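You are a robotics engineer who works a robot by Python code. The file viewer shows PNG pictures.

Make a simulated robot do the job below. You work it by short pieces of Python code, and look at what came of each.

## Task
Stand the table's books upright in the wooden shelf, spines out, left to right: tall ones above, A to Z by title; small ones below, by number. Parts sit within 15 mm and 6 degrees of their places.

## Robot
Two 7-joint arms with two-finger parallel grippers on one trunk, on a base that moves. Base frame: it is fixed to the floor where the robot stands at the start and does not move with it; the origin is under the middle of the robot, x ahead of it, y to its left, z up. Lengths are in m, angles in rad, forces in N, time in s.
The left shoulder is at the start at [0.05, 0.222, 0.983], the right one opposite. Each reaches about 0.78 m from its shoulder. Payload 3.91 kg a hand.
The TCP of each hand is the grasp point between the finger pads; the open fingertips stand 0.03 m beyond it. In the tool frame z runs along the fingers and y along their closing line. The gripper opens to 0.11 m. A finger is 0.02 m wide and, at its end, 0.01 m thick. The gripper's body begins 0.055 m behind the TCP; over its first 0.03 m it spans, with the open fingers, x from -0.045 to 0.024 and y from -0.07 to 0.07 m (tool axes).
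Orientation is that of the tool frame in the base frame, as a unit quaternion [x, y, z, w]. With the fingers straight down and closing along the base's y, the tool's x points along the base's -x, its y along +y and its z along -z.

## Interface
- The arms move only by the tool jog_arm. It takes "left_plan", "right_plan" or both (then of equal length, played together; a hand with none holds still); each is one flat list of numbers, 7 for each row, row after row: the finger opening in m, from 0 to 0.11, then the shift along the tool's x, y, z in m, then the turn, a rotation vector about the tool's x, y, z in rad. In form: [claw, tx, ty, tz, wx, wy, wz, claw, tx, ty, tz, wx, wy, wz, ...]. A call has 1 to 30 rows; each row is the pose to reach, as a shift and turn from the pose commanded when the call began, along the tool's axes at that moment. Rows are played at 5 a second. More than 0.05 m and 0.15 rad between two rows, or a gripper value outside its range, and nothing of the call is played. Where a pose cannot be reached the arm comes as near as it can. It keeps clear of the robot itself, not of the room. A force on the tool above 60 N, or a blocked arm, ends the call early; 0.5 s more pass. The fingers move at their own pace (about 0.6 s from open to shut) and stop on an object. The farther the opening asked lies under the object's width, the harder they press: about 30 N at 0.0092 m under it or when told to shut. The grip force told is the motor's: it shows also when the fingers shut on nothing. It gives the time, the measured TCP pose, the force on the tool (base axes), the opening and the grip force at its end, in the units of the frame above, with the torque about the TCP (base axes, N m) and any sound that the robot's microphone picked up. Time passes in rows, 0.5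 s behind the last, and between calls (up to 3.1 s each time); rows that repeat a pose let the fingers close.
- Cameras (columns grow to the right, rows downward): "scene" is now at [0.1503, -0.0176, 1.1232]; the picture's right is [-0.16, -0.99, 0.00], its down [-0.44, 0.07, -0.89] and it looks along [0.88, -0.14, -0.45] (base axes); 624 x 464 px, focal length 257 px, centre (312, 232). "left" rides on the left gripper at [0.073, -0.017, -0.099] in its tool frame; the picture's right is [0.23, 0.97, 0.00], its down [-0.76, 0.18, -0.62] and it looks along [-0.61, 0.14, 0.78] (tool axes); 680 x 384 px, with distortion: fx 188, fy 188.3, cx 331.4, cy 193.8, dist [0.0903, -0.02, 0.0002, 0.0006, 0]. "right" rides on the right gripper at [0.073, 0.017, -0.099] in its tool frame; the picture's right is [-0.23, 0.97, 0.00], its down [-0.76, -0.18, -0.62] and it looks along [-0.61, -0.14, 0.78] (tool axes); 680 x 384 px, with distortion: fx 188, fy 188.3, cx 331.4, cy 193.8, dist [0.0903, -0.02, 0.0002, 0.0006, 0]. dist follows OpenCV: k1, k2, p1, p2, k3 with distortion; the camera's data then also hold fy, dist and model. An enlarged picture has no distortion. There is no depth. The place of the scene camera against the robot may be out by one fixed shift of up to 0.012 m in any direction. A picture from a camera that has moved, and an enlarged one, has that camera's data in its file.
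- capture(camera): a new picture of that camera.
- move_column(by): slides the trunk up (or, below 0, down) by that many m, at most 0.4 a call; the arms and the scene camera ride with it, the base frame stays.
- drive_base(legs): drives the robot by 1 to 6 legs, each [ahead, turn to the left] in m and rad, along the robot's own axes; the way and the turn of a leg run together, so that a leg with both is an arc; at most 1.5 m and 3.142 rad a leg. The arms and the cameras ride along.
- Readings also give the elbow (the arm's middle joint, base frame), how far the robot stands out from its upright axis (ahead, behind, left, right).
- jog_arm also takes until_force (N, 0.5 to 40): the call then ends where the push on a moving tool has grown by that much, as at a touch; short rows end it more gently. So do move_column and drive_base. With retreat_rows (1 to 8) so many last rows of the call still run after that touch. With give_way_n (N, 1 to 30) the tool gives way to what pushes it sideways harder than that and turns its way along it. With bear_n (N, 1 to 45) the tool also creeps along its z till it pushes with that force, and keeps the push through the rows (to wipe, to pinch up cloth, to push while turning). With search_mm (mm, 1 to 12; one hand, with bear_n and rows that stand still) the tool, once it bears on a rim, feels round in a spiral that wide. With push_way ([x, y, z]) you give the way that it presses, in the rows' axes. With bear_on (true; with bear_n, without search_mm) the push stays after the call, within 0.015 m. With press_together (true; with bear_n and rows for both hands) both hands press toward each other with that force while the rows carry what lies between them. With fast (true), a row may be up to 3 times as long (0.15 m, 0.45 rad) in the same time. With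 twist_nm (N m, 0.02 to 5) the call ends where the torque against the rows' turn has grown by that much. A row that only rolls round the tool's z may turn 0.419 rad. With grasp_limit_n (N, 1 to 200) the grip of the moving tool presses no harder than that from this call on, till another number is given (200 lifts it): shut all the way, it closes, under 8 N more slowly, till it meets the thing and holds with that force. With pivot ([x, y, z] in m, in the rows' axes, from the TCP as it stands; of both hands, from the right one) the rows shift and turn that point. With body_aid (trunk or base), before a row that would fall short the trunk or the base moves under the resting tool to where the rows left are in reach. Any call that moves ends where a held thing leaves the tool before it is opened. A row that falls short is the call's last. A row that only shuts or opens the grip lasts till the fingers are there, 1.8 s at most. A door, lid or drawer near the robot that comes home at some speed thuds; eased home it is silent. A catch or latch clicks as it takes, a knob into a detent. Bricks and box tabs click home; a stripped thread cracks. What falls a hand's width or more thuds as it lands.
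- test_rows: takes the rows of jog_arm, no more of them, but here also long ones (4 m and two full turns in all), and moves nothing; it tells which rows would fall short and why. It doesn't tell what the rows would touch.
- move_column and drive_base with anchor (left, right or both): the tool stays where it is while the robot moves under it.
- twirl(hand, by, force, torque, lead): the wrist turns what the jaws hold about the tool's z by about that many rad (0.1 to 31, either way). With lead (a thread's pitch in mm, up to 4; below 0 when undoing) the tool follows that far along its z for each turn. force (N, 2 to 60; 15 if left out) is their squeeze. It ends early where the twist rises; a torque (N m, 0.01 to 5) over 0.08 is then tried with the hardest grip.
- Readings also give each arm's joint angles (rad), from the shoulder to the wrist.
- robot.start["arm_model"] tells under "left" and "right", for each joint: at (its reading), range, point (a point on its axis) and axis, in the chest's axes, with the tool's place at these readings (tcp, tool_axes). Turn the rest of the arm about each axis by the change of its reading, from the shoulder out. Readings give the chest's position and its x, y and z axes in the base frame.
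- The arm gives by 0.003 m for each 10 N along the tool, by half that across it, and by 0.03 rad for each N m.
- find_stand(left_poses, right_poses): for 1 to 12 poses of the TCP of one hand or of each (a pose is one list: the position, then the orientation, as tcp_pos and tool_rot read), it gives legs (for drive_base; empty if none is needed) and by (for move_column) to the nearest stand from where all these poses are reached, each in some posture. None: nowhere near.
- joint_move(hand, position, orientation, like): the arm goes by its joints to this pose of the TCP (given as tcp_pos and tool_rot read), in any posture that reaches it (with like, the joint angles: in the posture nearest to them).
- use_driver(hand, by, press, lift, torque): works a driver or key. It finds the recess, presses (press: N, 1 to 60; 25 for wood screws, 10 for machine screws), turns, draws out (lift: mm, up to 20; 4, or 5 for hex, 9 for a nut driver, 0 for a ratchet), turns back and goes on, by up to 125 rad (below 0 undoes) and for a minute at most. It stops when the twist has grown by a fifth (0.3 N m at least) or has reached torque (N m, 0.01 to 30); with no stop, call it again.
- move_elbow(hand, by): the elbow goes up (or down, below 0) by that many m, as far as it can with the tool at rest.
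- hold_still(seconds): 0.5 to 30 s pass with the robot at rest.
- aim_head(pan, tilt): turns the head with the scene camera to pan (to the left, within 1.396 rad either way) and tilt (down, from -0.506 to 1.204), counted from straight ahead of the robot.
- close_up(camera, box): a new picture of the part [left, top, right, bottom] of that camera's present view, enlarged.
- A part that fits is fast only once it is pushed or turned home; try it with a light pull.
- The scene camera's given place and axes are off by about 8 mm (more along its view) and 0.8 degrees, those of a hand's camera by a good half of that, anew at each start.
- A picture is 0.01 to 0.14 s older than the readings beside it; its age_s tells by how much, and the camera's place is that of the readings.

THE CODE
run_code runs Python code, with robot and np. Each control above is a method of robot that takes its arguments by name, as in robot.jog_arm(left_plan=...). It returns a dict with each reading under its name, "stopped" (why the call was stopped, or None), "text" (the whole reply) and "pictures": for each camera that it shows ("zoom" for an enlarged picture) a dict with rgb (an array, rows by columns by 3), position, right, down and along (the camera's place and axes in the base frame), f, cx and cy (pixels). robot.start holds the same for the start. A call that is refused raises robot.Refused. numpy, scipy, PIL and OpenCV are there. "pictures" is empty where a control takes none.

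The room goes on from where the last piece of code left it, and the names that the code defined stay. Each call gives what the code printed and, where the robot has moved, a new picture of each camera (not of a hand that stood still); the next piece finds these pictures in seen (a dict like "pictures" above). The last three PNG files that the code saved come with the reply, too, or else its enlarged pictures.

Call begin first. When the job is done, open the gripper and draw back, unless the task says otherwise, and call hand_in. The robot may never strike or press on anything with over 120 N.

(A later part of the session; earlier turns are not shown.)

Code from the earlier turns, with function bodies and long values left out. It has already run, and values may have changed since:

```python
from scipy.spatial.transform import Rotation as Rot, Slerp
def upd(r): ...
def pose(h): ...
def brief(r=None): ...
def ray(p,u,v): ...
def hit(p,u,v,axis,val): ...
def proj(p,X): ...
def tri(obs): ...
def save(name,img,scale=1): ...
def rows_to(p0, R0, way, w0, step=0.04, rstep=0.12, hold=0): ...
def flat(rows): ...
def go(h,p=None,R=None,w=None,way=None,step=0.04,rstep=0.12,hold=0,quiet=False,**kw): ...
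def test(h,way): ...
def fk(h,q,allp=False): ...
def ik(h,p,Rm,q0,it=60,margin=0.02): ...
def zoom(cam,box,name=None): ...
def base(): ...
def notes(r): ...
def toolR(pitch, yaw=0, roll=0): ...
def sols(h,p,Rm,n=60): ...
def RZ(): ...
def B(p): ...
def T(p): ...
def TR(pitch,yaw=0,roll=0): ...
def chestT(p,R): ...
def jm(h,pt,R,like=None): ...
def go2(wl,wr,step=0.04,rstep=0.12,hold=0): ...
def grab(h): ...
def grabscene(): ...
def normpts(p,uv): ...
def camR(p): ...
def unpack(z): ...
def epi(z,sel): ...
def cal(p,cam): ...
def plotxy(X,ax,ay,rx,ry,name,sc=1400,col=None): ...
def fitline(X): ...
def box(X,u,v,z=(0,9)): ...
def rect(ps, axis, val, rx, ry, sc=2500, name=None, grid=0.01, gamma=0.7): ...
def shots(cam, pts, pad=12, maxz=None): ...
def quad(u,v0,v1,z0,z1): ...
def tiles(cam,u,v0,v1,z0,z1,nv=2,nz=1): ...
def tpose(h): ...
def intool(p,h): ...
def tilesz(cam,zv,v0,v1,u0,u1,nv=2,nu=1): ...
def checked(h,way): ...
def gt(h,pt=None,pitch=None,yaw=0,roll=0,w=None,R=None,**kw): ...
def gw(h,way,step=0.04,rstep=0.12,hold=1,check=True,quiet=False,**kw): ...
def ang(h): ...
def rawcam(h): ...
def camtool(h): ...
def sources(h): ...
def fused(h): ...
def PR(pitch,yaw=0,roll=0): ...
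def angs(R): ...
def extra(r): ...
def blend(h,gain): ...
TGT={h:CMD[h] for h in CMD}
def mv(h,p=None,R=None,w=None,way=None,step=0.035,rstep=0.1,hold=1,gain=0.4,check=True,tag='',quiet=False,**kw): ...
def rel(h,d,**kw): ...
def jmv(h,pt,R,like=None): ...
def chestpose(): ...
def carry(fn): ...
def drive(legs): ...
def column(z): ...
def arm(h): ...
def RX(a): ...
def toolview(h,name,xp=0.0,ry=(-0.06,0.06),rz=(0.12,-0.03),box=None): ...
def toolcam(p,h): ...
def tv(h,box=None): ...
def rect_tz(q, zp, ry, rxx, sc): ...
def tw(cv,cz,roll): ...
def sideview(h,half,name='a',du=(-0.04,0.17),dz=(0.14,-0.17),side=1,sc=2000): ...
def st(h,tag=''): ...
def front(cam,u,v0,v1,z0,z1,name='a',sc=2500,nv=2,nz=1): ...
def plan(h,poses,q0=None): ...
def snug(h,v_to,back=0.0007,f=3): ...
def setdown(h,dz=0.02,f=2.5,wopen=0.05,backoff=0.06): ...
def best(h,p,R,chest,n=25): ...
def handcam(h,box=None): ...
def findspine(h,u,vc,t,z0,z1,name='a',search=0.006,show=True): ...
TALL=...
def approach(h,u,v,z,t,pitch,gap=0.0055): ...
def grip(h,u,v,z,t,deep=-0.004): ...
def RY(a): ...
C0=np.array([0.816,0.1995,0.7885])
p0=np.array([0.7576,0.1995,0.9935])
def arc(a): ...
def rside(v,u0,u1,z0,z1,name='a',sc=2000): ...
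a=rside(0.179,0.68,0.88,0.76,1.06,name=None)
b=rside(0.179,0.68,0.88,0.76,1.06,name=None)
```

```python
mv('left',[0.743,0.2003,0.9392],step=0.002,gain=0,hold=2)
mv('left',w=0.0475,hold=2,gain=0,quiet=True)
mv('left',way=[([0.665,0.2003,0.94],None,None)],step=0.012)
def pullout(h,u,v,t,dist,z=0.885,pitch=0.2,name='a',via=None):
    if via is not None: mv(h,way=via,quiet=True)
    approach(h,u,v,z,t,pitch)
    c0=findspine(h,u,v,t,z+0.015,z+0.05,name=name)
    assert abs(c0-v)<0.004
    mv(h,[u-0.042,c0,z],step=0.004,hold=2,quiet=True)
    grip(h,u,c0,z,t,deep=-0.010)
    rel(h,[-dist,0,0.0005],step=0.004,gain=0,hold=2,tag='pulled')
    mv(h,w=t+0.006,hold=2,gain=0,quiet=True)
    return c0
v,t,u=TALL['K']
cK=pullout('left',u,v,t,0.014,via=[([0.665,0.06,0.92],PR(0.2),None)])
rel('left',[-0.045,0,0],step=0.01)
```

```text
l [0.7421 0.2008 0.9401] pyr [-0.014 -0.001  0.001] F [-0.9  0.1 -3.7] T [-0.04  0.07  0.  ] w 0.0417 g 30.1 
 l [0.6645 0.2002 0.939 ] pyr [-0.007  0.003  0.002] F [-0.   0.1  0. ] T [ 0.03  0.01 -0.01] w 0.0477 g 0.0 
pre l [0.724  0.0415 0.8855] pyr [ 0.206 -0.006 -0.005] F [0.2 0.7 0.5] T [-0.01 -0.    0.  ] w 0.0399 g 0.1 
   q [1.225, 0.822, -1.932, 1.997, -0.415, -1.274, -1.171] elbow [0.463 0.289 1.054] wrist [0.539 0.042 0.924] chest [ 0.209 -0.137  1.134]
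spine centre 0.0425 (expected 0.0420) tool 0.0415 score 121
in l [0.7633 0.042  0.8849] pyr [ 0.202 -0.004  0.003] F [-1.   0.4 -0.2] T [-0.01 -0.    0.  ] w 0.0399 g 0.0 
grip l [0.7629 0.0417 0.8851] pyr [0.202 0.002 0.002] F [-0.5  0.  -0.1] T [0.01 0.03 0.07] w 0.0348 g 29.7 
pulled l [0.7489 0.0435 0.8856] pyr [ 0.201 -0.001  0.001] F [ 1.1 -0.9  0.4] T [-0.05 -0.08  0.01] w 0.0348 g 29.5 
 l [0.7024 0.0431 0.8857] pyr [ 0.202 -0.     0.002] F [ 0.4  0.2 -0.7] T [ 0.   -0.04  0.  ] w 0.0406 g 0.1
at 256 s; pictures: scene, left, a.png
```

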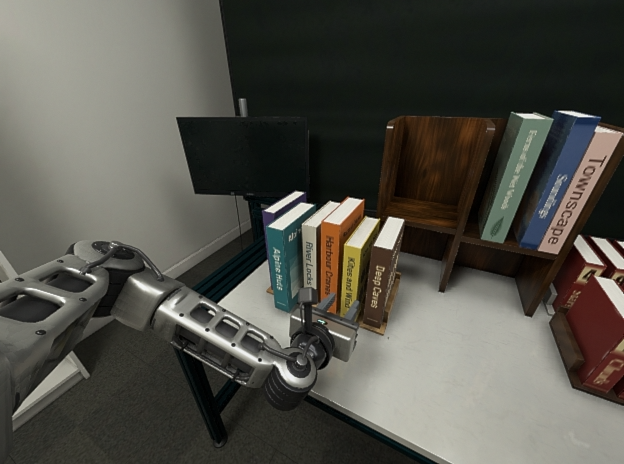

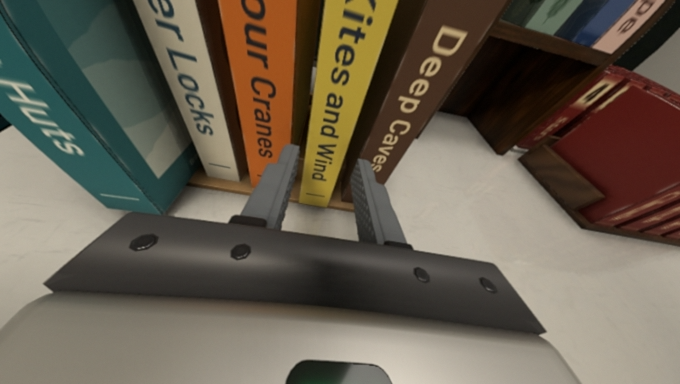

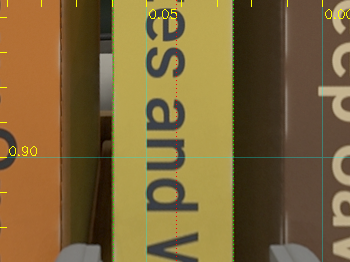

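```python
def pullout(h,u,v,t,dist,z=0.885,pitch=0.2,name='a',via=None,deep=-0.010,pre=0.0,off=0.0):
    if via is not None: mv(h,way=via,quiet=True)
    approach(h,u-pre,v,z,t,pitch)
    c0=findspine(h,u,v,t,z+0.015,z+0.05,name=name)
    assert abs(c0-v)<0.004
    mv(h,[u-pre-0.042,c0+off,z],step=0.004,hold=2,quiet=True)
    grip(h,u,c0+off,z,t,deep=deep)
    mv(h,[u+deep-dist,c0,z+0.0005],step=0.004,gain=0,hold=2,tag='pulled')
    mv(h,w=t+0.006,hold=2,gain=0,quiet=True)
    return c0
v,t,u=TALL['D']
cD=pullout('left',u,v,t,0.058,deep=-0.020,pre=0.010,off=-0.0008)
mv('left',way=[([0.65,cD,0.89],None,None),([0.65,0.10,1.0],None,None),([0.66,0.20,0.96],PR(0.0),0.047)]);
upd(robot.aim_head(pan=0.35,tilt=0.5))
rect(tilesz('scene',1.001,0.10,-0.06,0.69,0.95,1,1),2,1.001,(0.10,-0.06),(0.95,0.69),2500,'b');
```

```text
pre l [ 0.7127 -0.0089  0.8865] pyr [ 0.204 -0.     0.002] F [ 0.3 -0.1  0. ] T [ 0.02 -0.02 -0.01] w 0.0446 g 0.1 
   q [1.19, 0.668, -1.899, 1.99, -0.374, -1.417, -1.234] elbow [0.485 0.254 1.036] wrist [ 0.526 -0.009  0.925] chest [ 0.206 -0.135  1.133]
spine centre -0.0101 (expected -0.0092) tool -0.0089 score 82
in l [ 0.7538 -0.0097  0.8861] pyr [ 0.194  0.001 -0.   ] F [-0.2 -0.1 -0.2] T [-0.03 -0.01 -0.02] w 0.0446 g 0.2 
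grip l [ 0.7537 -0.0097  0.886 ] pyr [ 0.195  0.001 -0.   ] F [-0.3  1.3 -0.8] T [-0.04  0.04  0.02] w 0.0398 g 30.1 
pulled l [ 0.6953 -0.0101  0.8857] pyr [ 0.198 -0.001 -0.001] F [ 2.1 -1.2 -0.1] T [ 0.01  0.07 -0.09] w 0.0398 g 29.8 
 l [0.6592 0.2004 0.9611] pyr [-0.001 -0.002 -0.   ] F [ 0.6 -0.1 -0.4] T [-0.01  0.03 -0.01] w 0.0471 g 0.0
at 270 s; pictures: scene, left, a.png, b.png
```

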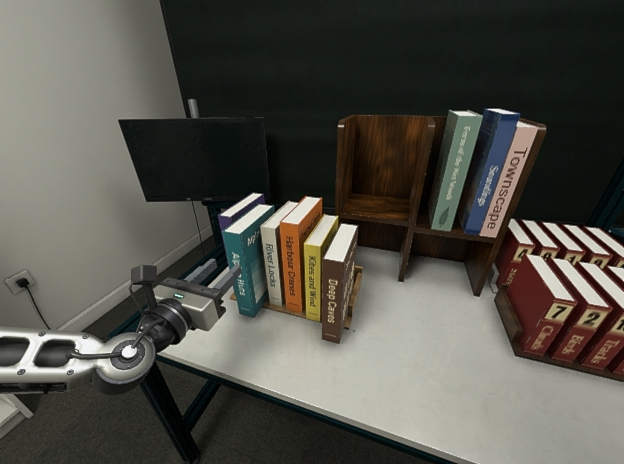

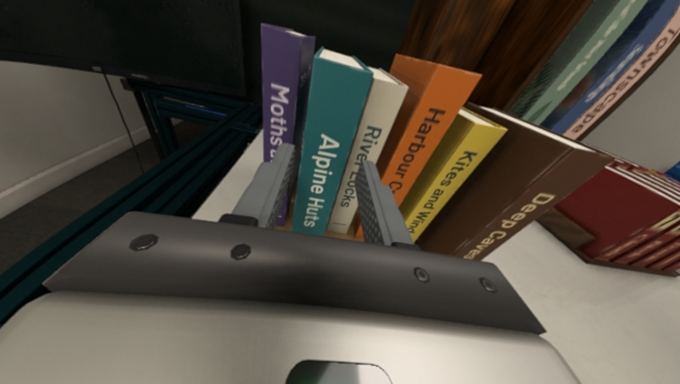

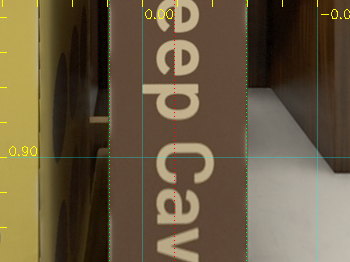

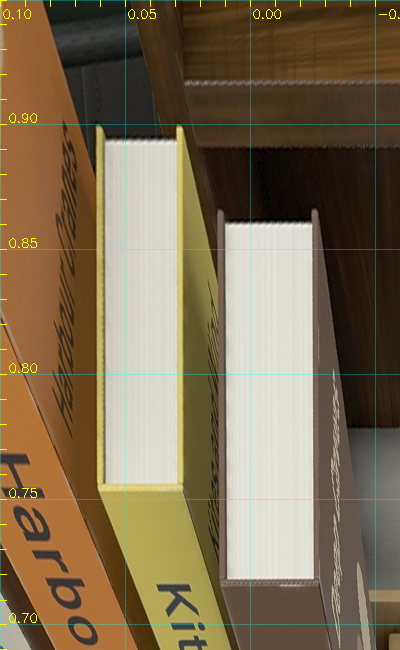

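```python
def ease(h,p,R=None,vmax=0.016,**kw):
    # smooth start and stop, for heavy books
    p0,R0=TGT[h];p=np.array(p,float);R=R0 if R is None else R;d=np.linalg.norm(p-p0);dr=(R0.inv()*R).as_rotvec()
    n=int(np.clip(np.ceil(max(d*1.5/vmax,np.linalg.norm(dr)*1.5/0.08)),4,27))
    s=(np.arange(1,n+1)/n);s=3*s**2-2*s**3
    return mv(h,way=[(p0+(p-p0)*a,R0*Rot.from_rotvec(dr*a),None) for a in s],step=0.048,rstep=0.14,**kw)
v,t,u=TALL['A']
mv('left',[0.675,0.2003,0.94],hold=2)
c0=findspine('left',0.720,0.2003,t,0.96,0.99)
mv('left',[0.7435,c0,0.94],step=0.008,gain=0)
mv('left',w=0.0,hold=2,gain=0)
ease('left',[0.738,c0,1.0],vmax=0.008,gain=0.3)
ease('left',[0.745,c0,1.205],vmax=0.014);arm('left')
p=fused('left')[0];rside(p[1]-0.0206,p[0]-0.06,p[0]+0.16,p[2]-0.19,p[2]+0.11);
```

```text
l [0.6745 0.2014 0.9411] pyr [-0.002 -0.    -0.001] F [-0.2  0.3 -0.4] T [-0.   -0.02 -0.01] w 0.0471 g 0.1 
spine centre 0.2014 (expected 0.2003) tool 0.2014 score 50
 l [0.7435 0.2026 0.9385] pyr [-0.001 -0.001 -0.001] F [-2.4 -1.5 -0.3] T [-0.02  0.02  0.03] w 0.047 g 0.1 
 l [0.7446 0.2027 0.9384] pyr [-0.001 -0.002  0.   ] F [-3.3 -1.4 -0.3] T [-0.03  0.   -0.03] w 0.0419 g 30.2 
 l [0.7395 0.2017 1.0005] pyr [-0.003 -0.001 -0.004] F [-0.1 -0.3 -9.3] T [-0.02  0.45  0.01] w 0.0419 g 30.1 
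 l [0.7443 0.2014 1.2041] pyr [-0.003  0.001 -0.004] F [-1.3 -1.1 -9.2] T [-0.01  0.49 -0.02] w 0.0419 g 30.3 
   q [1.862, 1.4, -1.639, 2.11, 0.33, -0.744, -1.805] elbow [0.329 0.376 1.154] wrist [0.554 0.202 1.204] chest [ 0.207 -0.135  1.136]
at 282 s; pictures: scene, left, a.png
```

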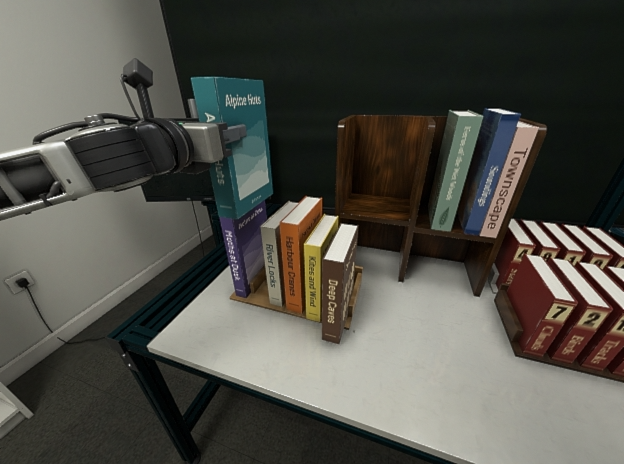

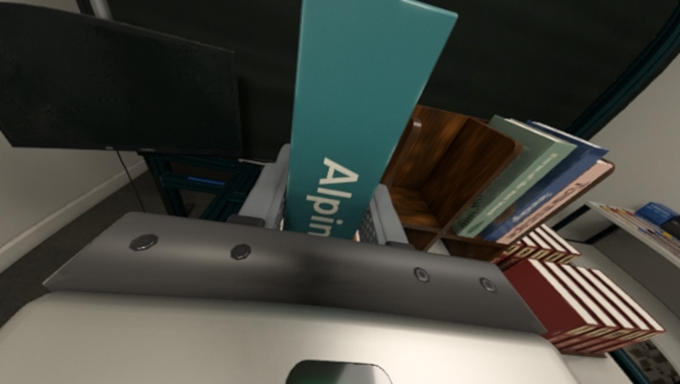

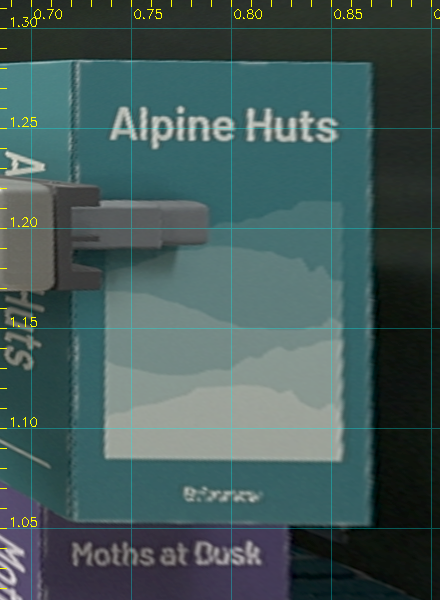

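```python
ease('left',[0.80,0.007,1.205])
ease('left',[0.942,0.007,1.20],vmax=0.012)
ease('left',[0.942,0.007,1.133],vmax=0.008);arm('left')
snug('left',0.024)
p=fused('left')[0];rside(p[1]-0.0206,p[0]-0.08,p[0]+0.16,p[2]-0.19,p[2]+0.11);
```

```text
l [0.8007 0.0061 1.2053] pyr [ 0.003  0.001 -0.001] F [ 1.  -0.4 -9.5] T [ 0.    0.45 -0.03] w 0.0419 g 29.7 
 l [0.9415 0.0083 1.1999] pyr [0.001 0.002 0.005] F [-0.6 -0.3 -9.1] T [-0.01  0.5   0.01] w 0.0419 g 29.9 
 l [0.9431 0.0074 1.1343] pyr [-0.003  0.001  0.002] F [-0.4  0.7 -8.5] T [-0.01  0.44  0.02] w 0.0419 g 30.2 
   q [1.67, 0.454, -1.738, 1.248, 0.031, -0.796, -1.445] elbow [0.537 0.197 1.157] wrist [0.753 0.007 1.134] chest [ 0.209 -0.135  1.134]
side l [0.9421 0.0174 1.1314] pyr [-0.002 -0.001  0.   ] F [ 0.4 -1.9 -9.1] T [-0.05  0.45 -0.01] w 0.0419 g 29.5 STOP touch row 11
at 297 s; pictures: scene, left, a.png
```

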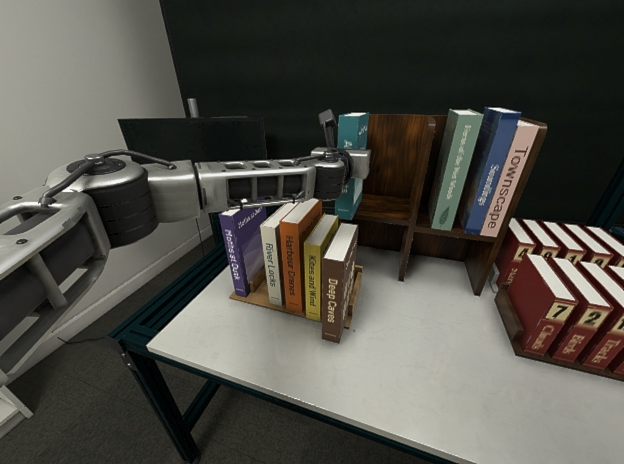

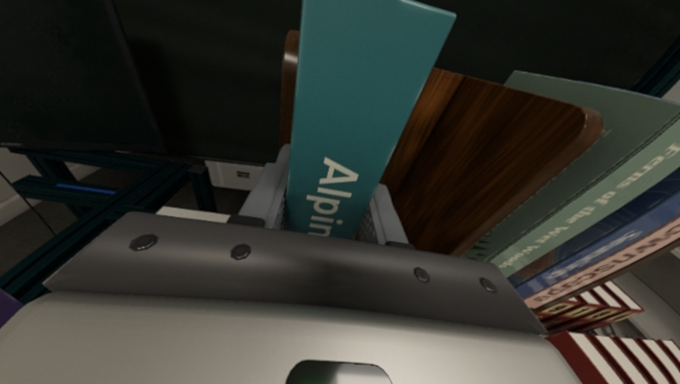

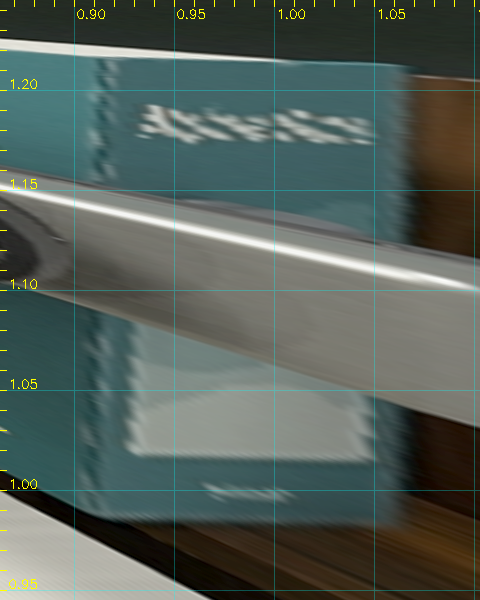

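```python
p,R=TGT['left']
mv('left',[p[0],p[1],p[2]-0.016],step=0.001,until_force=8,gain=0,tag='down')
mv('left',w=0.050,hold=3,gain=0,tag='open')
```

```text
down l [0.9411 0.0174 1.1261] pyr [-0.02  -0.001  0.001] F [-1.9 -0.4 -3.6] T [ 0.03  0.08 -0.04] w 0.0419 g 30.0 STOP touch row 14 
open l [0.9426 0.0174 1.1246] pyr [-0.002 -0.001  0.002] F [0.4 0.  0.2] T [ 0.    0.02 -0.01] w 0.05 g 0.1
at 302 s; pictures: scene, left
```

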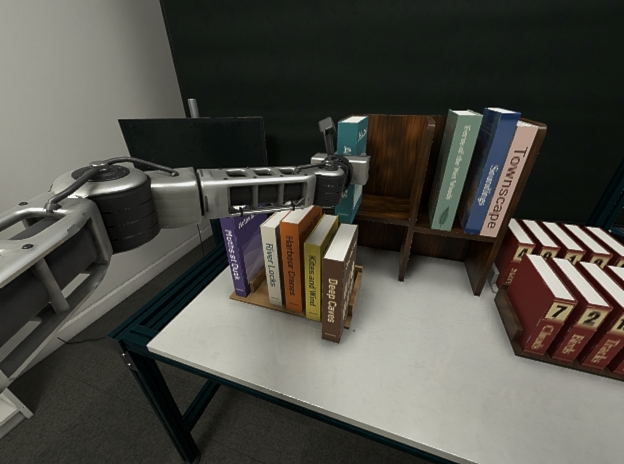

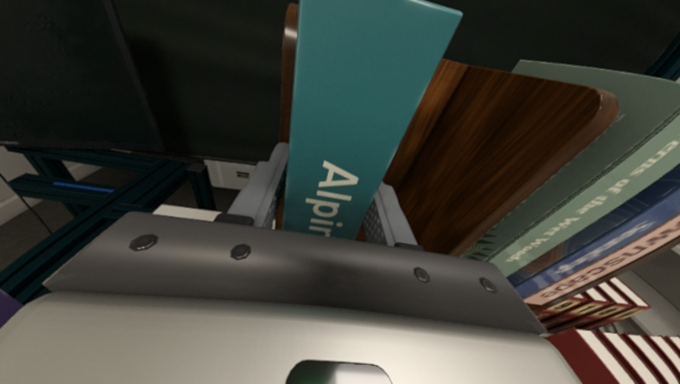

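```python
def pushin(h,v,z,pitch,u_from,t,uspine=0.980,back=0.09):
    tip=0.03*np.cos(pitch)+0.01*abs(np.sin(pitch))
    p,R=TGT[h]
    mv(h,[u_from-0.05,p[1],p[2]],step=0.012,quiet=True)
    mv(h,[u_from-0.046,v,z],PR(pitch),w=max(0.004,t-0.027),step=0.015,hold=2,quiet=True)
    mv(h,[uspine-tip-0.008,v,z],step=0.004,until_force=10,gain=0.3,tag='push')
    r=mv(h,[uspine-tip,v,z],step=0.002,hold=3,gain=0,tag='end')
    if back:rel(h,[-back,0,0.01],step=0.02,quiet=True)
pushin('left',0.0185,1.07,0.3,0.919,0.041)
mv('left',way=[([0.78,0.10,1.13],None,None),([0.66,0.12,1.10],None,0.045)],quiet=True)
front('scene',0.980,0.07,-0.16,0.94,1.24);
```

```text
push l [0.9398 0.0188 1.0714] pyr [0.312 0.001 0.001] F [-2.8 -0.1  0.1] T [ 0.04 -0.05 -0.05] w 0.0141 g 0.1 
end l [0.9466 0.0197 1.0717] pyr [0.309 0.002 0.002] F [-3.9  0.1  1.2] T [-0.06 -0.02 -0.03] w 0.014 g 0.0
at 315 s; pictures: scene, left, a.png
```

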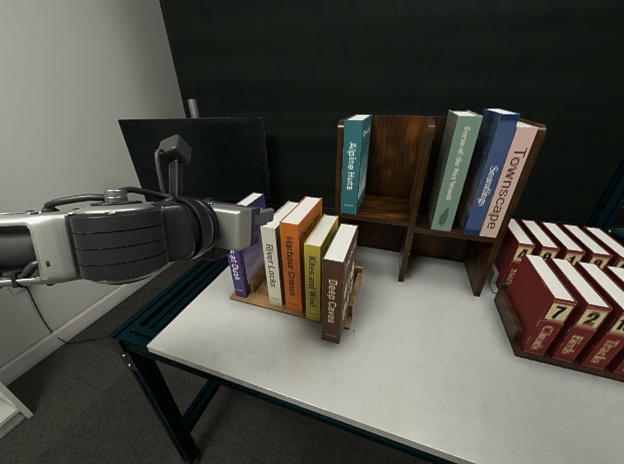

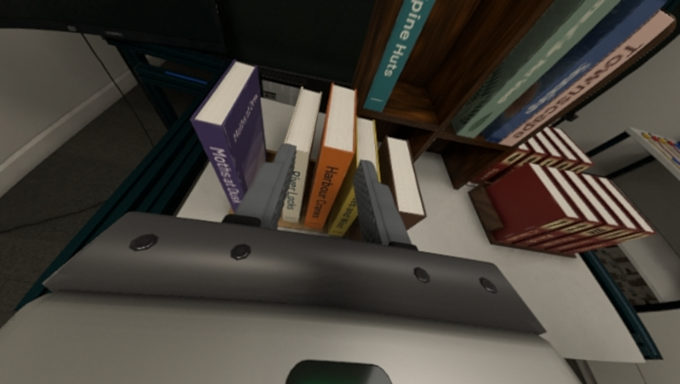

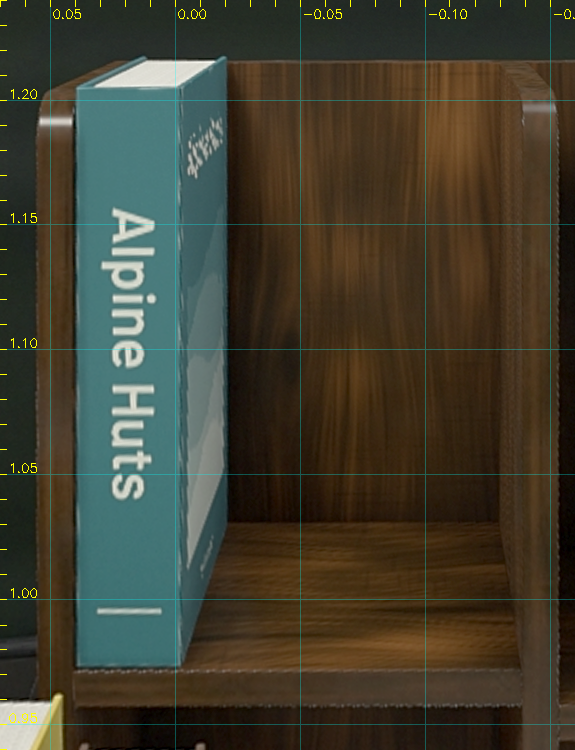

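```python
def deepgrip(h,us,v,t,z=0.94,depth=0.0535,off=0.0,gap=0.0055,name='b'):
    mv(h,[us-0.06,v,z],PR(0.0),w=t+gap,quiet=True)
    mv(h,[us-0.045,v,z],hold=2,step=0.01,quiet=True)
    c0=findspine(h,us,v,t,z+0.015,z+0.045,name=name)
    assert abs(c0-v)<0.004
    mv(h,[us-0.02,c0+off,z],step=0.008,gain=0.5,quiet=True)
    mv(h,[us+depth-0.03,c0+off,z],step=0.006,gain=0,hold=2,tag='in')
    r=mv(h,w=0.0,hold=2,gain=0,tag='grip');assert abs(r[h+'_gripper_width']-t)<0.003
    return c0
def lifttest(h,dz=0.06,du=-0.005,v=None):
    p,R=TGT[h]
    r=ease(h,[p[0]+du,p[1] if v is None else v,p[2]+dz],vmax=0.008,gain=0.3,tag='lift')
    return r
v,t,u=TALL['D']
mv('left',[0.64,0.0,0.98],PR(0.0),quiet=True)
c0=deepgrip('left',0.714,-0.010,t,off=-0.0008)
lifttest('left',v=c0)
ease('left',[0.76,-0.033,1.14],vmax=0.012);arm('left')
```

```text
Traceback (most recent call last):
  File "code53", line 16, in <module>
    mv('left',[0.64,0.0,0.98],PR(0.0),quiet=True)
    ~~^^^^^^^^^^^^^^^^^^^^^^^^^^^^^^^^^^^^^^^^^^^
  File "code21", line 29, in mv
    if 'short' in t: raise RuntimeError(t)
                     ^^^^^^^^^^^^^^^^^^^^^
RuntimeError: left hand would fall short: row 1, 2, 3, 4, 5, 6 (row 1: joint 4 at its end (1 is at the shoulder); short by 0.022 m and 0.035 rad; another posture of the arm reaches the last pose; with body_aid the robot looks for a place from which the rows are in reach)
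at 315 s; pictures: scene
```

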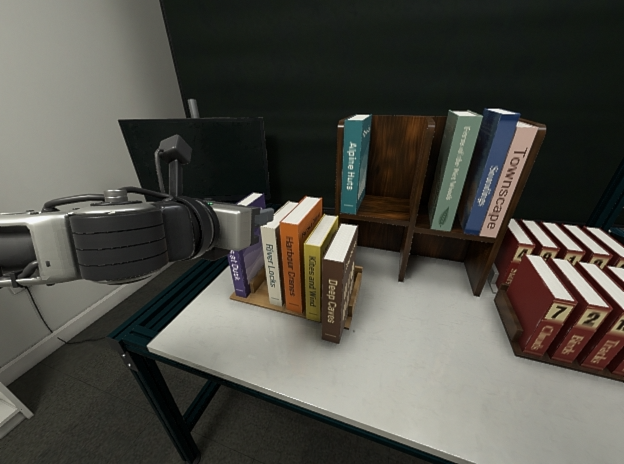

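```python
drive([[-0.035,0]])
mv('left',way=[([0.645,0.08,1.06],PR(0.15),None),([0.65,-0.01,0.96],PR(0.0),None)]);arm('left')
c0=deepgrip('left',0.714,-0.010,t,off=-0.0008)
lifttest('left',v=c0)
ease('left',[0.76,-0.033,1.14],vmax=0.012);arm('left')
```

```text
chest [ 0.1727 -0.1359  1.1354] -0.008
 l [ 0.6507 -0.0097  0.9576] pyr [-0.     0.002 -0.   ] F [-0.9  0.  -1.2] T [-0.02 -0.02  0.  ] w 0.0451 g 0.0 
   q [1.306, 0.686, -1.979, 2.166, -0.501, -1.621, -1.234] elbow [0.456 0.259 1.062] wrist [ 0.46  -0.01   0.957] chest [ 0.171 -0.135  1.132]
spine centre -0.0095 (expected -0.0100) tool -0.0100 score 104
in l [ 0.7379 -0.0116  0.9395] pyr [-0.001 -0.003  0.   ] F [0.4 0.  0.3] T [0.02 0.02 0.01] w 0.0451 g 0.1 
grip l [ 0.7381 -0.0116  0.9398] pyr [-0.002  0.006  0.002] F [-2.1  2.3  1.1] T [0.07 0.   0.16] w 0.0399 g 29.8 
lift l [ 0.733  -0.0103  0.9997] pyr [ 0.007  0.    -0.001] F [ 0.1  0.3 -7.1] T [0.01 0.41 0.01] w 0.0399 g 30.1 
 l [ 0.7611 -0.0337  1.1396] pyr [ 0.002  0.002 -0.002] F [ 0.1 -0.2 -7.8] T [ 0.01  0.38 -0.02] w 0.0399 g 29.7 
   q [1.702, 0.611, -1.696, 1.932, 0.063, -1.323, -1.482] elbow [0.482 0.239 1.163] wrist [ 0.572 -0.034  1.141] chest [ 0.175 -0.135  1.133]
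at 332 s; pictures: scene, right, left, b.png
```

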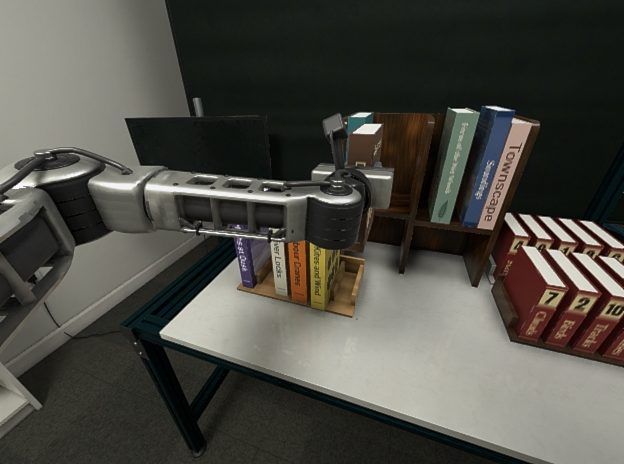

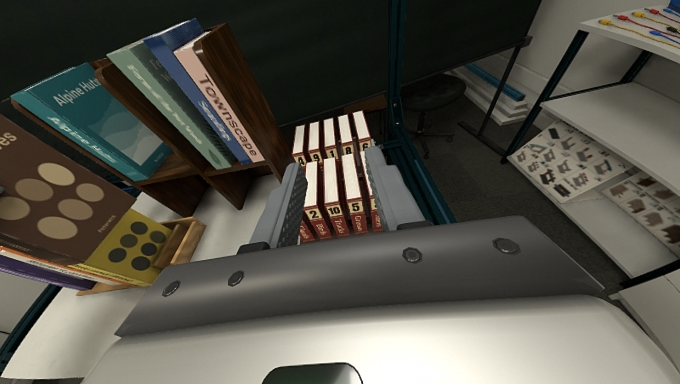

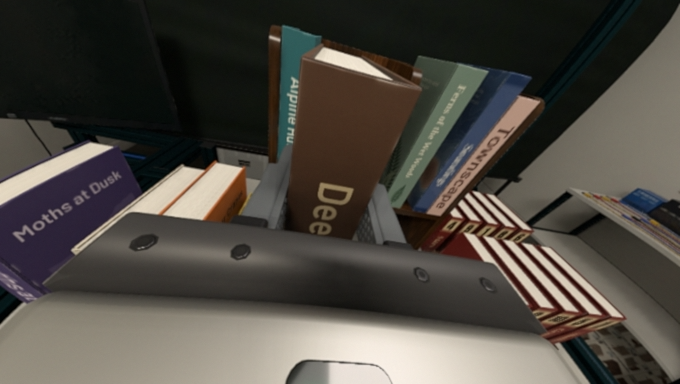

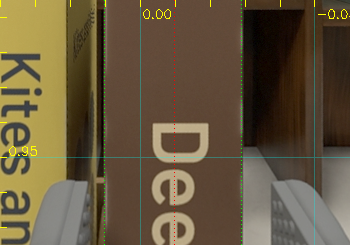

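```python
def rside(v,u0,u1,z0,z1,name='a',sc=1600,cam='scene'):
    s=shots(cam,[[a,v,b] for a in(u0,u1) for b in(z0,z1)],pad=4)
    return rect(s,1,v,(u0,u1),(z1,z0),sc,name)
def heldview(h,t,cam,name='a',side=-1):
    p=fused(h)[0];return rside(p[1]+side*t/2,p[0]-0.06,p[0]+0.16,p[2]-0.19,p[2]+0.11,name=name,cam=cam)
ease('left',[0.83,-0.033,1.139],vmax=0.012)
heldview('left',t,'right')
drive([[0.0,0]]) if False else None
```

```text
l [ 0.8298 -0.0337  1.138 ] pyr [ 0.002 -0.    -0.003] F [ 0.4  0.  -8.4] T [-0.01  0.36  0.01] w 0.0399 g 30.0
at 335 s; pictures: scene, left, a.png
```

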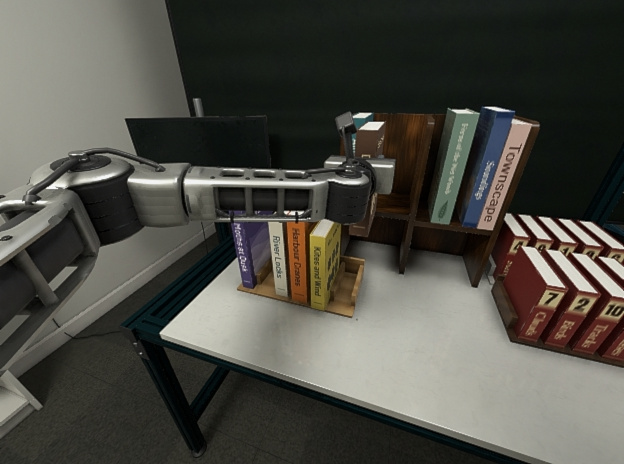

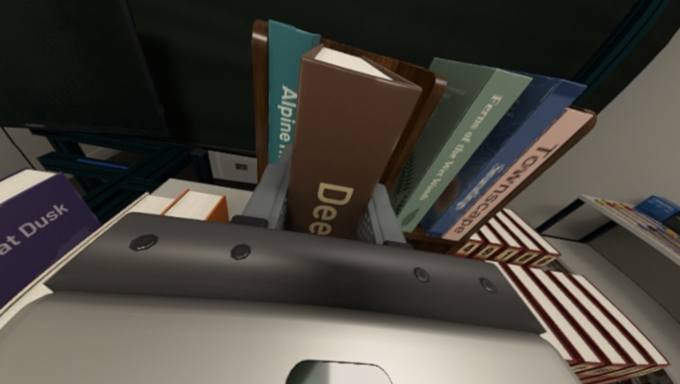

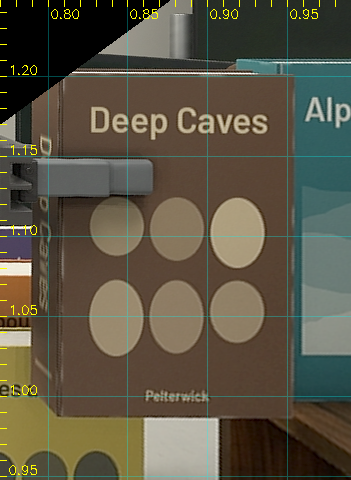

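```python
def down(h,f,wopen,dz=0.018):
    p,R=TGT[h]
    r=mv(h,[p[0],p[1],p[2]-dz],step=0.001,until_force=f,gain=0,tag='down')
    assert r['stopped'],'no touch'
    mv(h,w=wopen,hold=3,gain=0,tag='open')
ease('left',[0.943,-0.033,1.136],vmax=0.012)
ease('left',[0.943,-0.028,1.132],vmax=0.004)
snug('left',-0.018)
down('left',7,0.048)
pushin('left',-0.0235,1.06,0.3,0.919,0.039)
```

```text
l [ 0.9427 -0.0346  1.1356] pyr [-0.003  0.     0.003] F [-0.6 -0.1 -8.9] T [0.   0.39 0.01] w 0.0399 g 30.1 
 l [ 0.9423 -0.0269  1.1324] pyr [-0.002  0.002  0.003] F [-0.1  0.1 -6.9] T [-0.02  0.4  -0.03] w 0.0399 g 30.2 
side l [ 0.9421 -0.0235  1.1312] pyr [ 0.003 -0.004 -0.   ] F [-0.9 -2.  -7.6] T [-0.12  0.44 -0.05] w 0.0399 g 29.6 STOP touch row 6 
down l [ 0.9428 -0.0235  1.1238] pyr [-0.01   0.002  0.   ] F [-0.5 -0.8 -2.3] T [-0.18  0.13 -0.1 ] w 0.0399 g 29.9 STOP touch row 14 
open l [ 0.9436 -0.0252  1.1231] pyr [-0.002 -0.    -0.002] F [-0.4  0.7  0.8] T [ 0.04  0.   -0.06] w 0.0477 g 0.1 
push l [ 0.941  -0.0245  1.0607] pyr [0.306 0.003 0.004] F [-2.   0.7 -0.1] T [-0.01 -0.03  0.  ] w 0.0119 g 0.0 
end l [ 0.9486 -0.0245  1.0608] pyr [ 0.301 -0.001 -0.005] F [-3.   0.5  0.9] T [-0.01 -0.08 -0.02] w 0.0119 g 0.0
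at 358 s; pictures: scene, left
```

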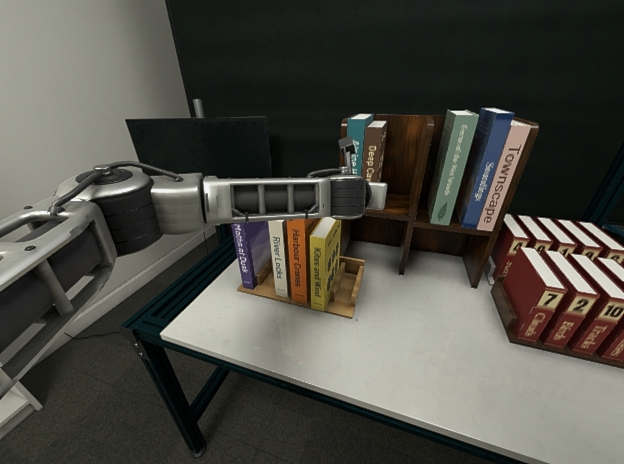

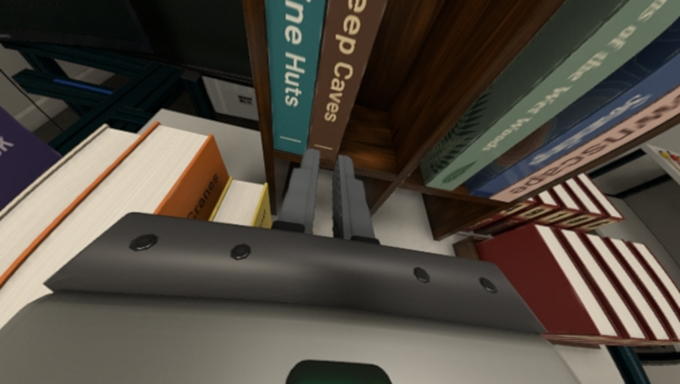

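```python
mv('left',way=[([0.80,0.0,1.14],None,None),([0.70,0.22,1.18],PR(0.1),0.048)],quiet=True);arm('left')
c,a=chestpose();drive([[0.28-c[0],0]])
upd(robot.aim_head(pan=0.0,tilt=0.4))
front('scene',0.980,0.07,-0.36,0.94,1.24,sc=2000,nv=3);
mv('right',way=[([0.82,-0.35,1.11],PR(0.0),0.056),([0.90,-0.214,1.11],None,None)]);arm('right')
c0=deepgrip('right',0.979,-0.214,0.0437,z=1.11,gap=0.012)
r=lifttest('right',dz=0.028,du=-0.004)
```

```text
q [1.848, 1.478, -1.634, 2.107, 0.504, -0.693, -1.967] elbow [0.274 0.381 1.145] wrist [0.512 0.226 1.196] chest [ 0.173 -0.135  1.134]
chest [ 0.2795 -0.136   1.1327] -0.008
 r [ 0.9    -0.2135  1.1132] pyr [-0.001 -0.003 -0.003] F [-0.7 -0.1  0.2] T [ 0.01 -0.01 -0.02] w 0.0557 g 0.1 
   q [1.414, 0.468, -1.456, 1.73, -0.11, -1.244, -1.642] elbow [ 0.597 -0.478  1.097] wrist [ 0.709 -0.212  1.113] chest [ 0.279 -0.136  1.138]
spine centre -0.2148 (expected -0.2140) tool -0.2139 score 191
in r [ 1.0022 -0.2148  1.1106] pyr [-0.001  0.003  0.003] F [-0.6 -0.7 -0.3] T [0.01 0.03 0.  ] w 0.0557 g 0.1 
grip r [ 1.0021 -0.2146  1.1106] pyr [-0.002  0.002  0.003] F [-0.4 -0.2  0.7] T [ 0.02 -0.02  0.  ] w 0.0438 g 30.2 
lift r [ 0.9982 -0.2159  1.1379] pyr [0.003 0.001 0.003] F [-0.4 -0.1 -2.2] T [0.04 0.1  0.02] w 0.0438 g 30.0
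at 373 s; pictures: scene, right, left, a.png, b.png
```

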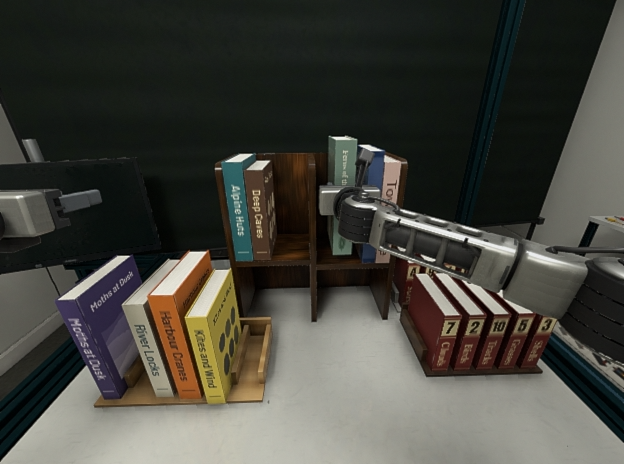

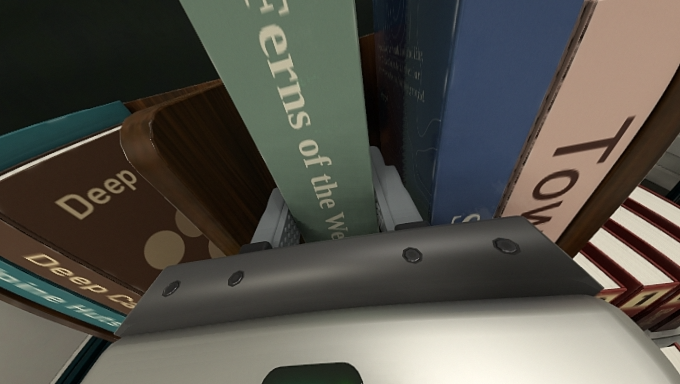

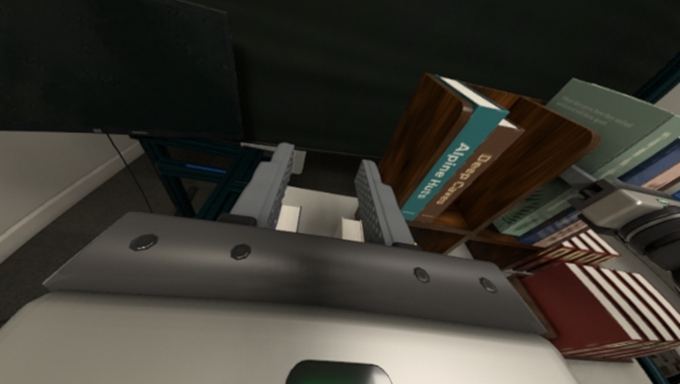

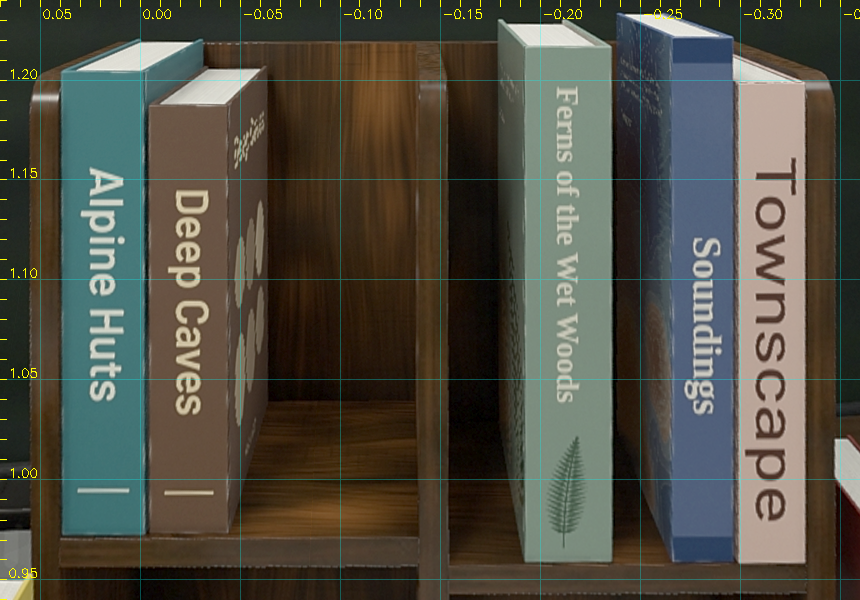

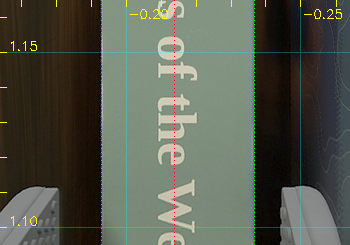

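```python
ease('right',[0.825,-0.215,1.138],vmax=0.02)
ease('right',[0.825,-0.082,1.138],vmax=0.02)
ease('right',[0.942,-0.082,1.136],vmax=0.014)
ease('right',[0.942,-0.071,1.131],vmax=0.004);arm('right')
snug('right',-0.059,f=5,back=0.0012)
down('right',2.5,0.053)
pushin('right',-0.0655,1.05,0.2,0.919,0.0438)
mv('right',way=[([0.82,-0.25,1.10],None,None),([0.76,-0.52,1.15],PR(0.1),0.046)],quiet=True)
front('scene',0.980,0.07,-0.36,0.94,1.24,sc=2000,nv=3);
```

```text
r [ 0.8243 -0.2157  1.1365] pyr [0.004 0.002 0.003] F [ 0.2  0.3 -1.8] T [-0.03  0.12  0.03] w 0.0438 g 29.8 
 r [ 0.8244 -0.0827  1.1393] pyr [-0.002  0.002  0.003] F [ 0.9  0.6 -2. ] T [-0.01  0.16  0.  ] w 0.0438 g 29.8 
 r [ 0.9415 -0.0808  1.1361] pyr [0.    0.004 0.002] F [-0.   1.  -2.3] T [-0.02  0.17 -0.02] w 0.0438 g 29.7 
 r [ 0.9416 -0.0708  1.1311] pyr [-0.001  0.004  0.003] F [ 0.4 -0.2 -3.1] T [-0.    0.14 -0.02] w 0.0438 g 29.9 
   q [1.487, -0.038, -1.466, 1.161, -0.094, -1.18, -1.639] elbow [ 0.624 -0.33   1.115] wrist [ 0.752 -0.071  1.131] chest [ 0.28  -0.136  1.138]
side r [ 0.9421 -0.0649  1.1306] pyr [-0.001 -0.008  0.001] F [-0.  -2.3 -2.6] T [-0.06  0.09 -0.21] w 0.0438 g 30.1 STOP touch row 8 
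down r [ 0.9414 -0.0657  1.1278] pyr [ 0.004 -0.002  0.001] F [-0.6 -1.1 -3.5] T [ 0.07  0.18 -0.24] w 0.0438 g 29.9 STOP touch row 5 
open r [ 0.9426 -0.0664  1.1284] pyr [0.002 0.003 0.002] F [-0.2 -0.7 -0.1] T [ 0.05 -0.02 -0.02] w 0.0527 g 0.1 
push r [ 0.9406 -0.0655  1.0486] pyr [ 0.196  0.003 -0.004] F [ 0.2  0.2 -0.5] T [0.01 0.03 0.  ] w 0.0169 g 0.1 
end r [ 0.9486 -0.0654  1.0504] pyr [ 0.195  0.003 -0.005] F [-0.8 -0.6  0.8] T [ 0.    0.   -0.02] w 0.0169 g 0.0
at 404 s; pictures: scene, right, a.png
```

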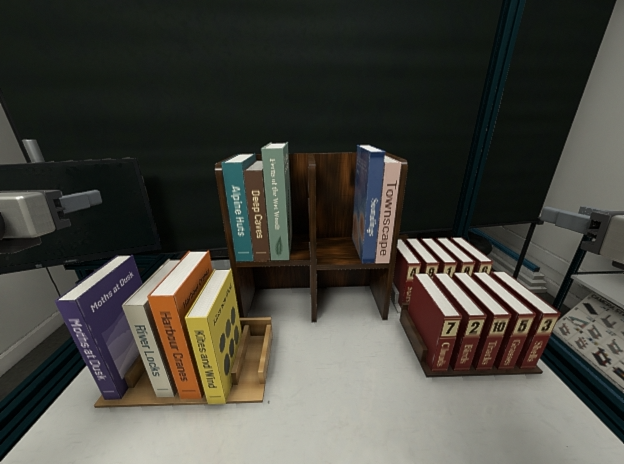

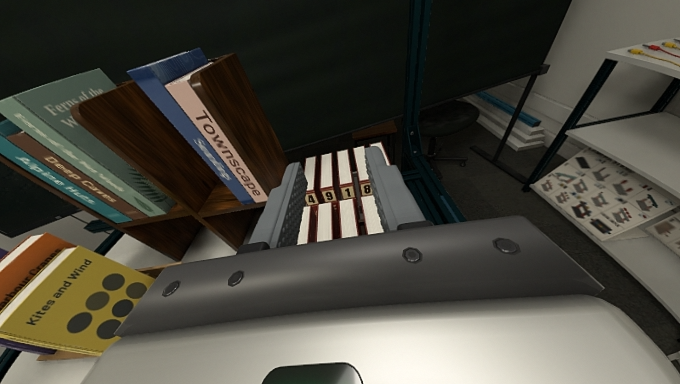

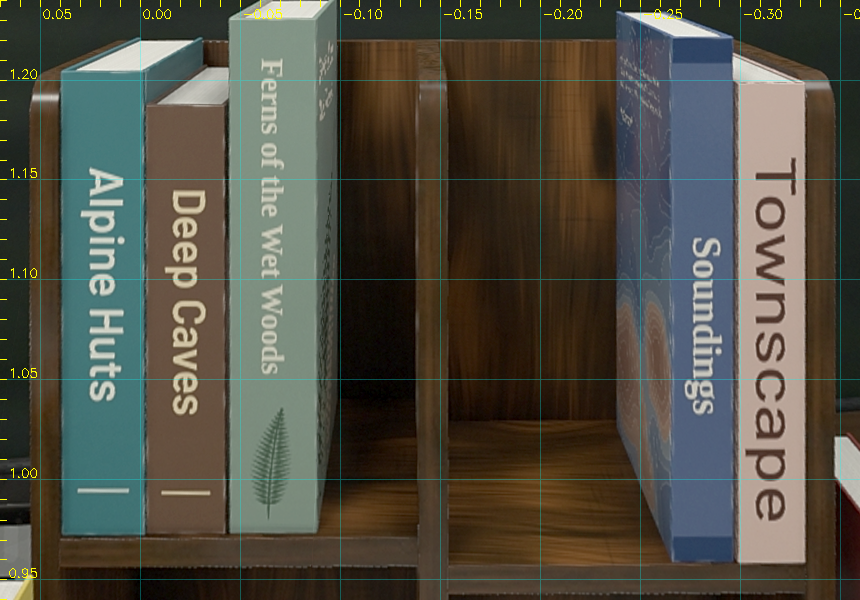

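```python
c,a=chestpose();drive([[0.205-c[0],0]])
upd(robot.aim_head(pan=0.35,tilt=0.5))
v,t,u=TALL['H']
mv('left',way=[([0.70,0.19,1.08],PR(0.1),None),([0.69,0.11,0.95],PR(0.2),None)],quiet=True)
cH=pullout('left',u,v,t,0.061,deep=-0.019,pre=0.009)
mv('left',[0.66,cH,0.885],step=0.01,quiet=True)
rside(cH-t/2,0.66,0.90,0.76,1.06,name='c',cam='right');
```

```text
chest [ 0.2037 -0.1353  1.1377] -0.009
pre l [0.7134 0.096  0.8866] pyr [ 0.201  0.001 -0.002] F [0.4 0.4 0.5] T [ 0.    0.   -0.02] w 0.0478 g 0.0 
   q [1.22, 0.991, -1.948, 2.019, -0.503, -1.159, -1.119] elbow [0.422 0.323 1.07 ] wrist [0.527 0.096 0.926] chest [ 0.203 -0.136  1.138]
spine centre 0.0969 (expected 0.0958) tool 0.0960 score 98
in l [0.7507 0.0962 0.8844] pyr [ 0.201  0.001 -0.002] F [-0.4  0.6 -0.1] T [-0.    0.01  0.03] w 0.0477 g 0.1 
grip l [0.7512 0.0963 0.885 ] pyr [ 0.195 -0.002  0.   ] F [-1.   0.1 -0.2] T [-0.    0.04  0.07] w 0.042 g 30.4 
pulled l [0.6911 0.0974 0.8843] pyr [ 0.2   -0.003  0.   ] F [ 0.4 -1.9 -3.3] T [-0.03  0.14 -0.13] w 0.042 g 29.8
at 422 s; pictures: scene, right, left, a.png, c.png
```

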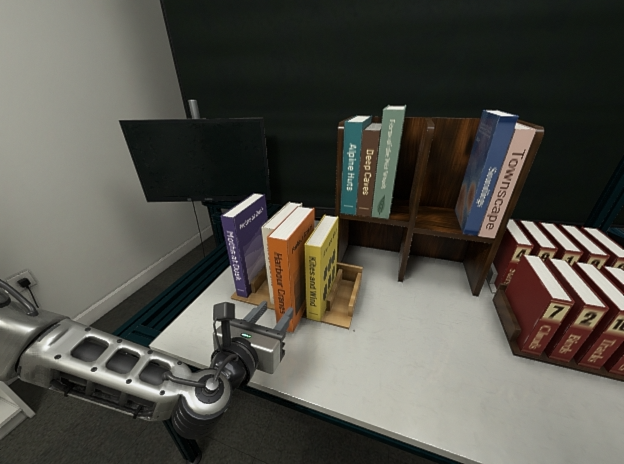

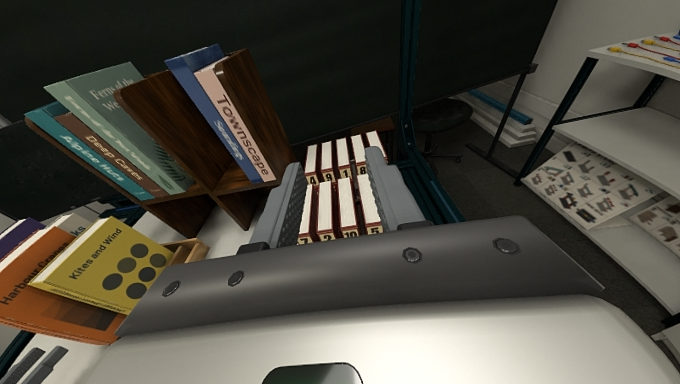

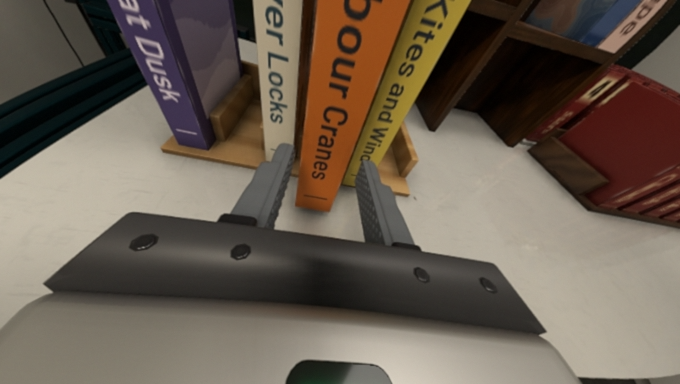

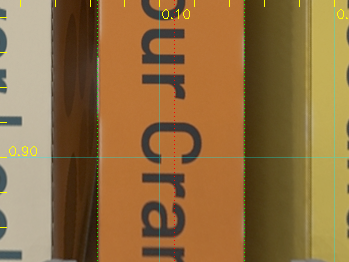

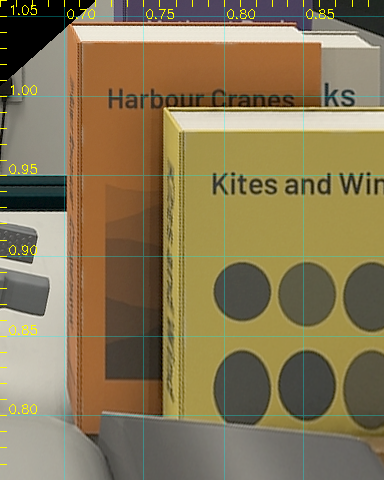

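```python
c0=deepgrip('left',0.710,cH,t,depth=0.057)
r=lifttest('left',dz=0.015,du=-0.002)
print(T(r['left_force']),T(r['left_ft_torque']))
heldview('left',t,'right',name='a');
```

```text
spine centre 0.0972 (expected 0.0969) tool 0.0970 score 90
in l [0.7373 0.0955 0.9392] pyr [ 0.002 -0.002  0.001] F [-0.5  0.2 -0.1] T [-0.01 -0.01  0.  ] w 0.0477 g 0.1 
grip l [0.7372 0.0959 0.9392] pyr [ 0.002 -0.005  0.001] F [ 0.1 -0.3 -0.3] T [0.01 0.   0.01] w 0.042 g 30.2 
lift l [0.7356 0.0957 0.9547] pyr [ 0.009 -0.007 -0.   ] F [  0.4   0.3 -10.1] T [-0.    0.47 -0.06] w 0.042 g 29.6 
[  0.4165   0.3413 -10.1   ] [-0.0021  0.4713 -0.06  ]
at 431 s; pictures: scene, left, b.png, a.png
```

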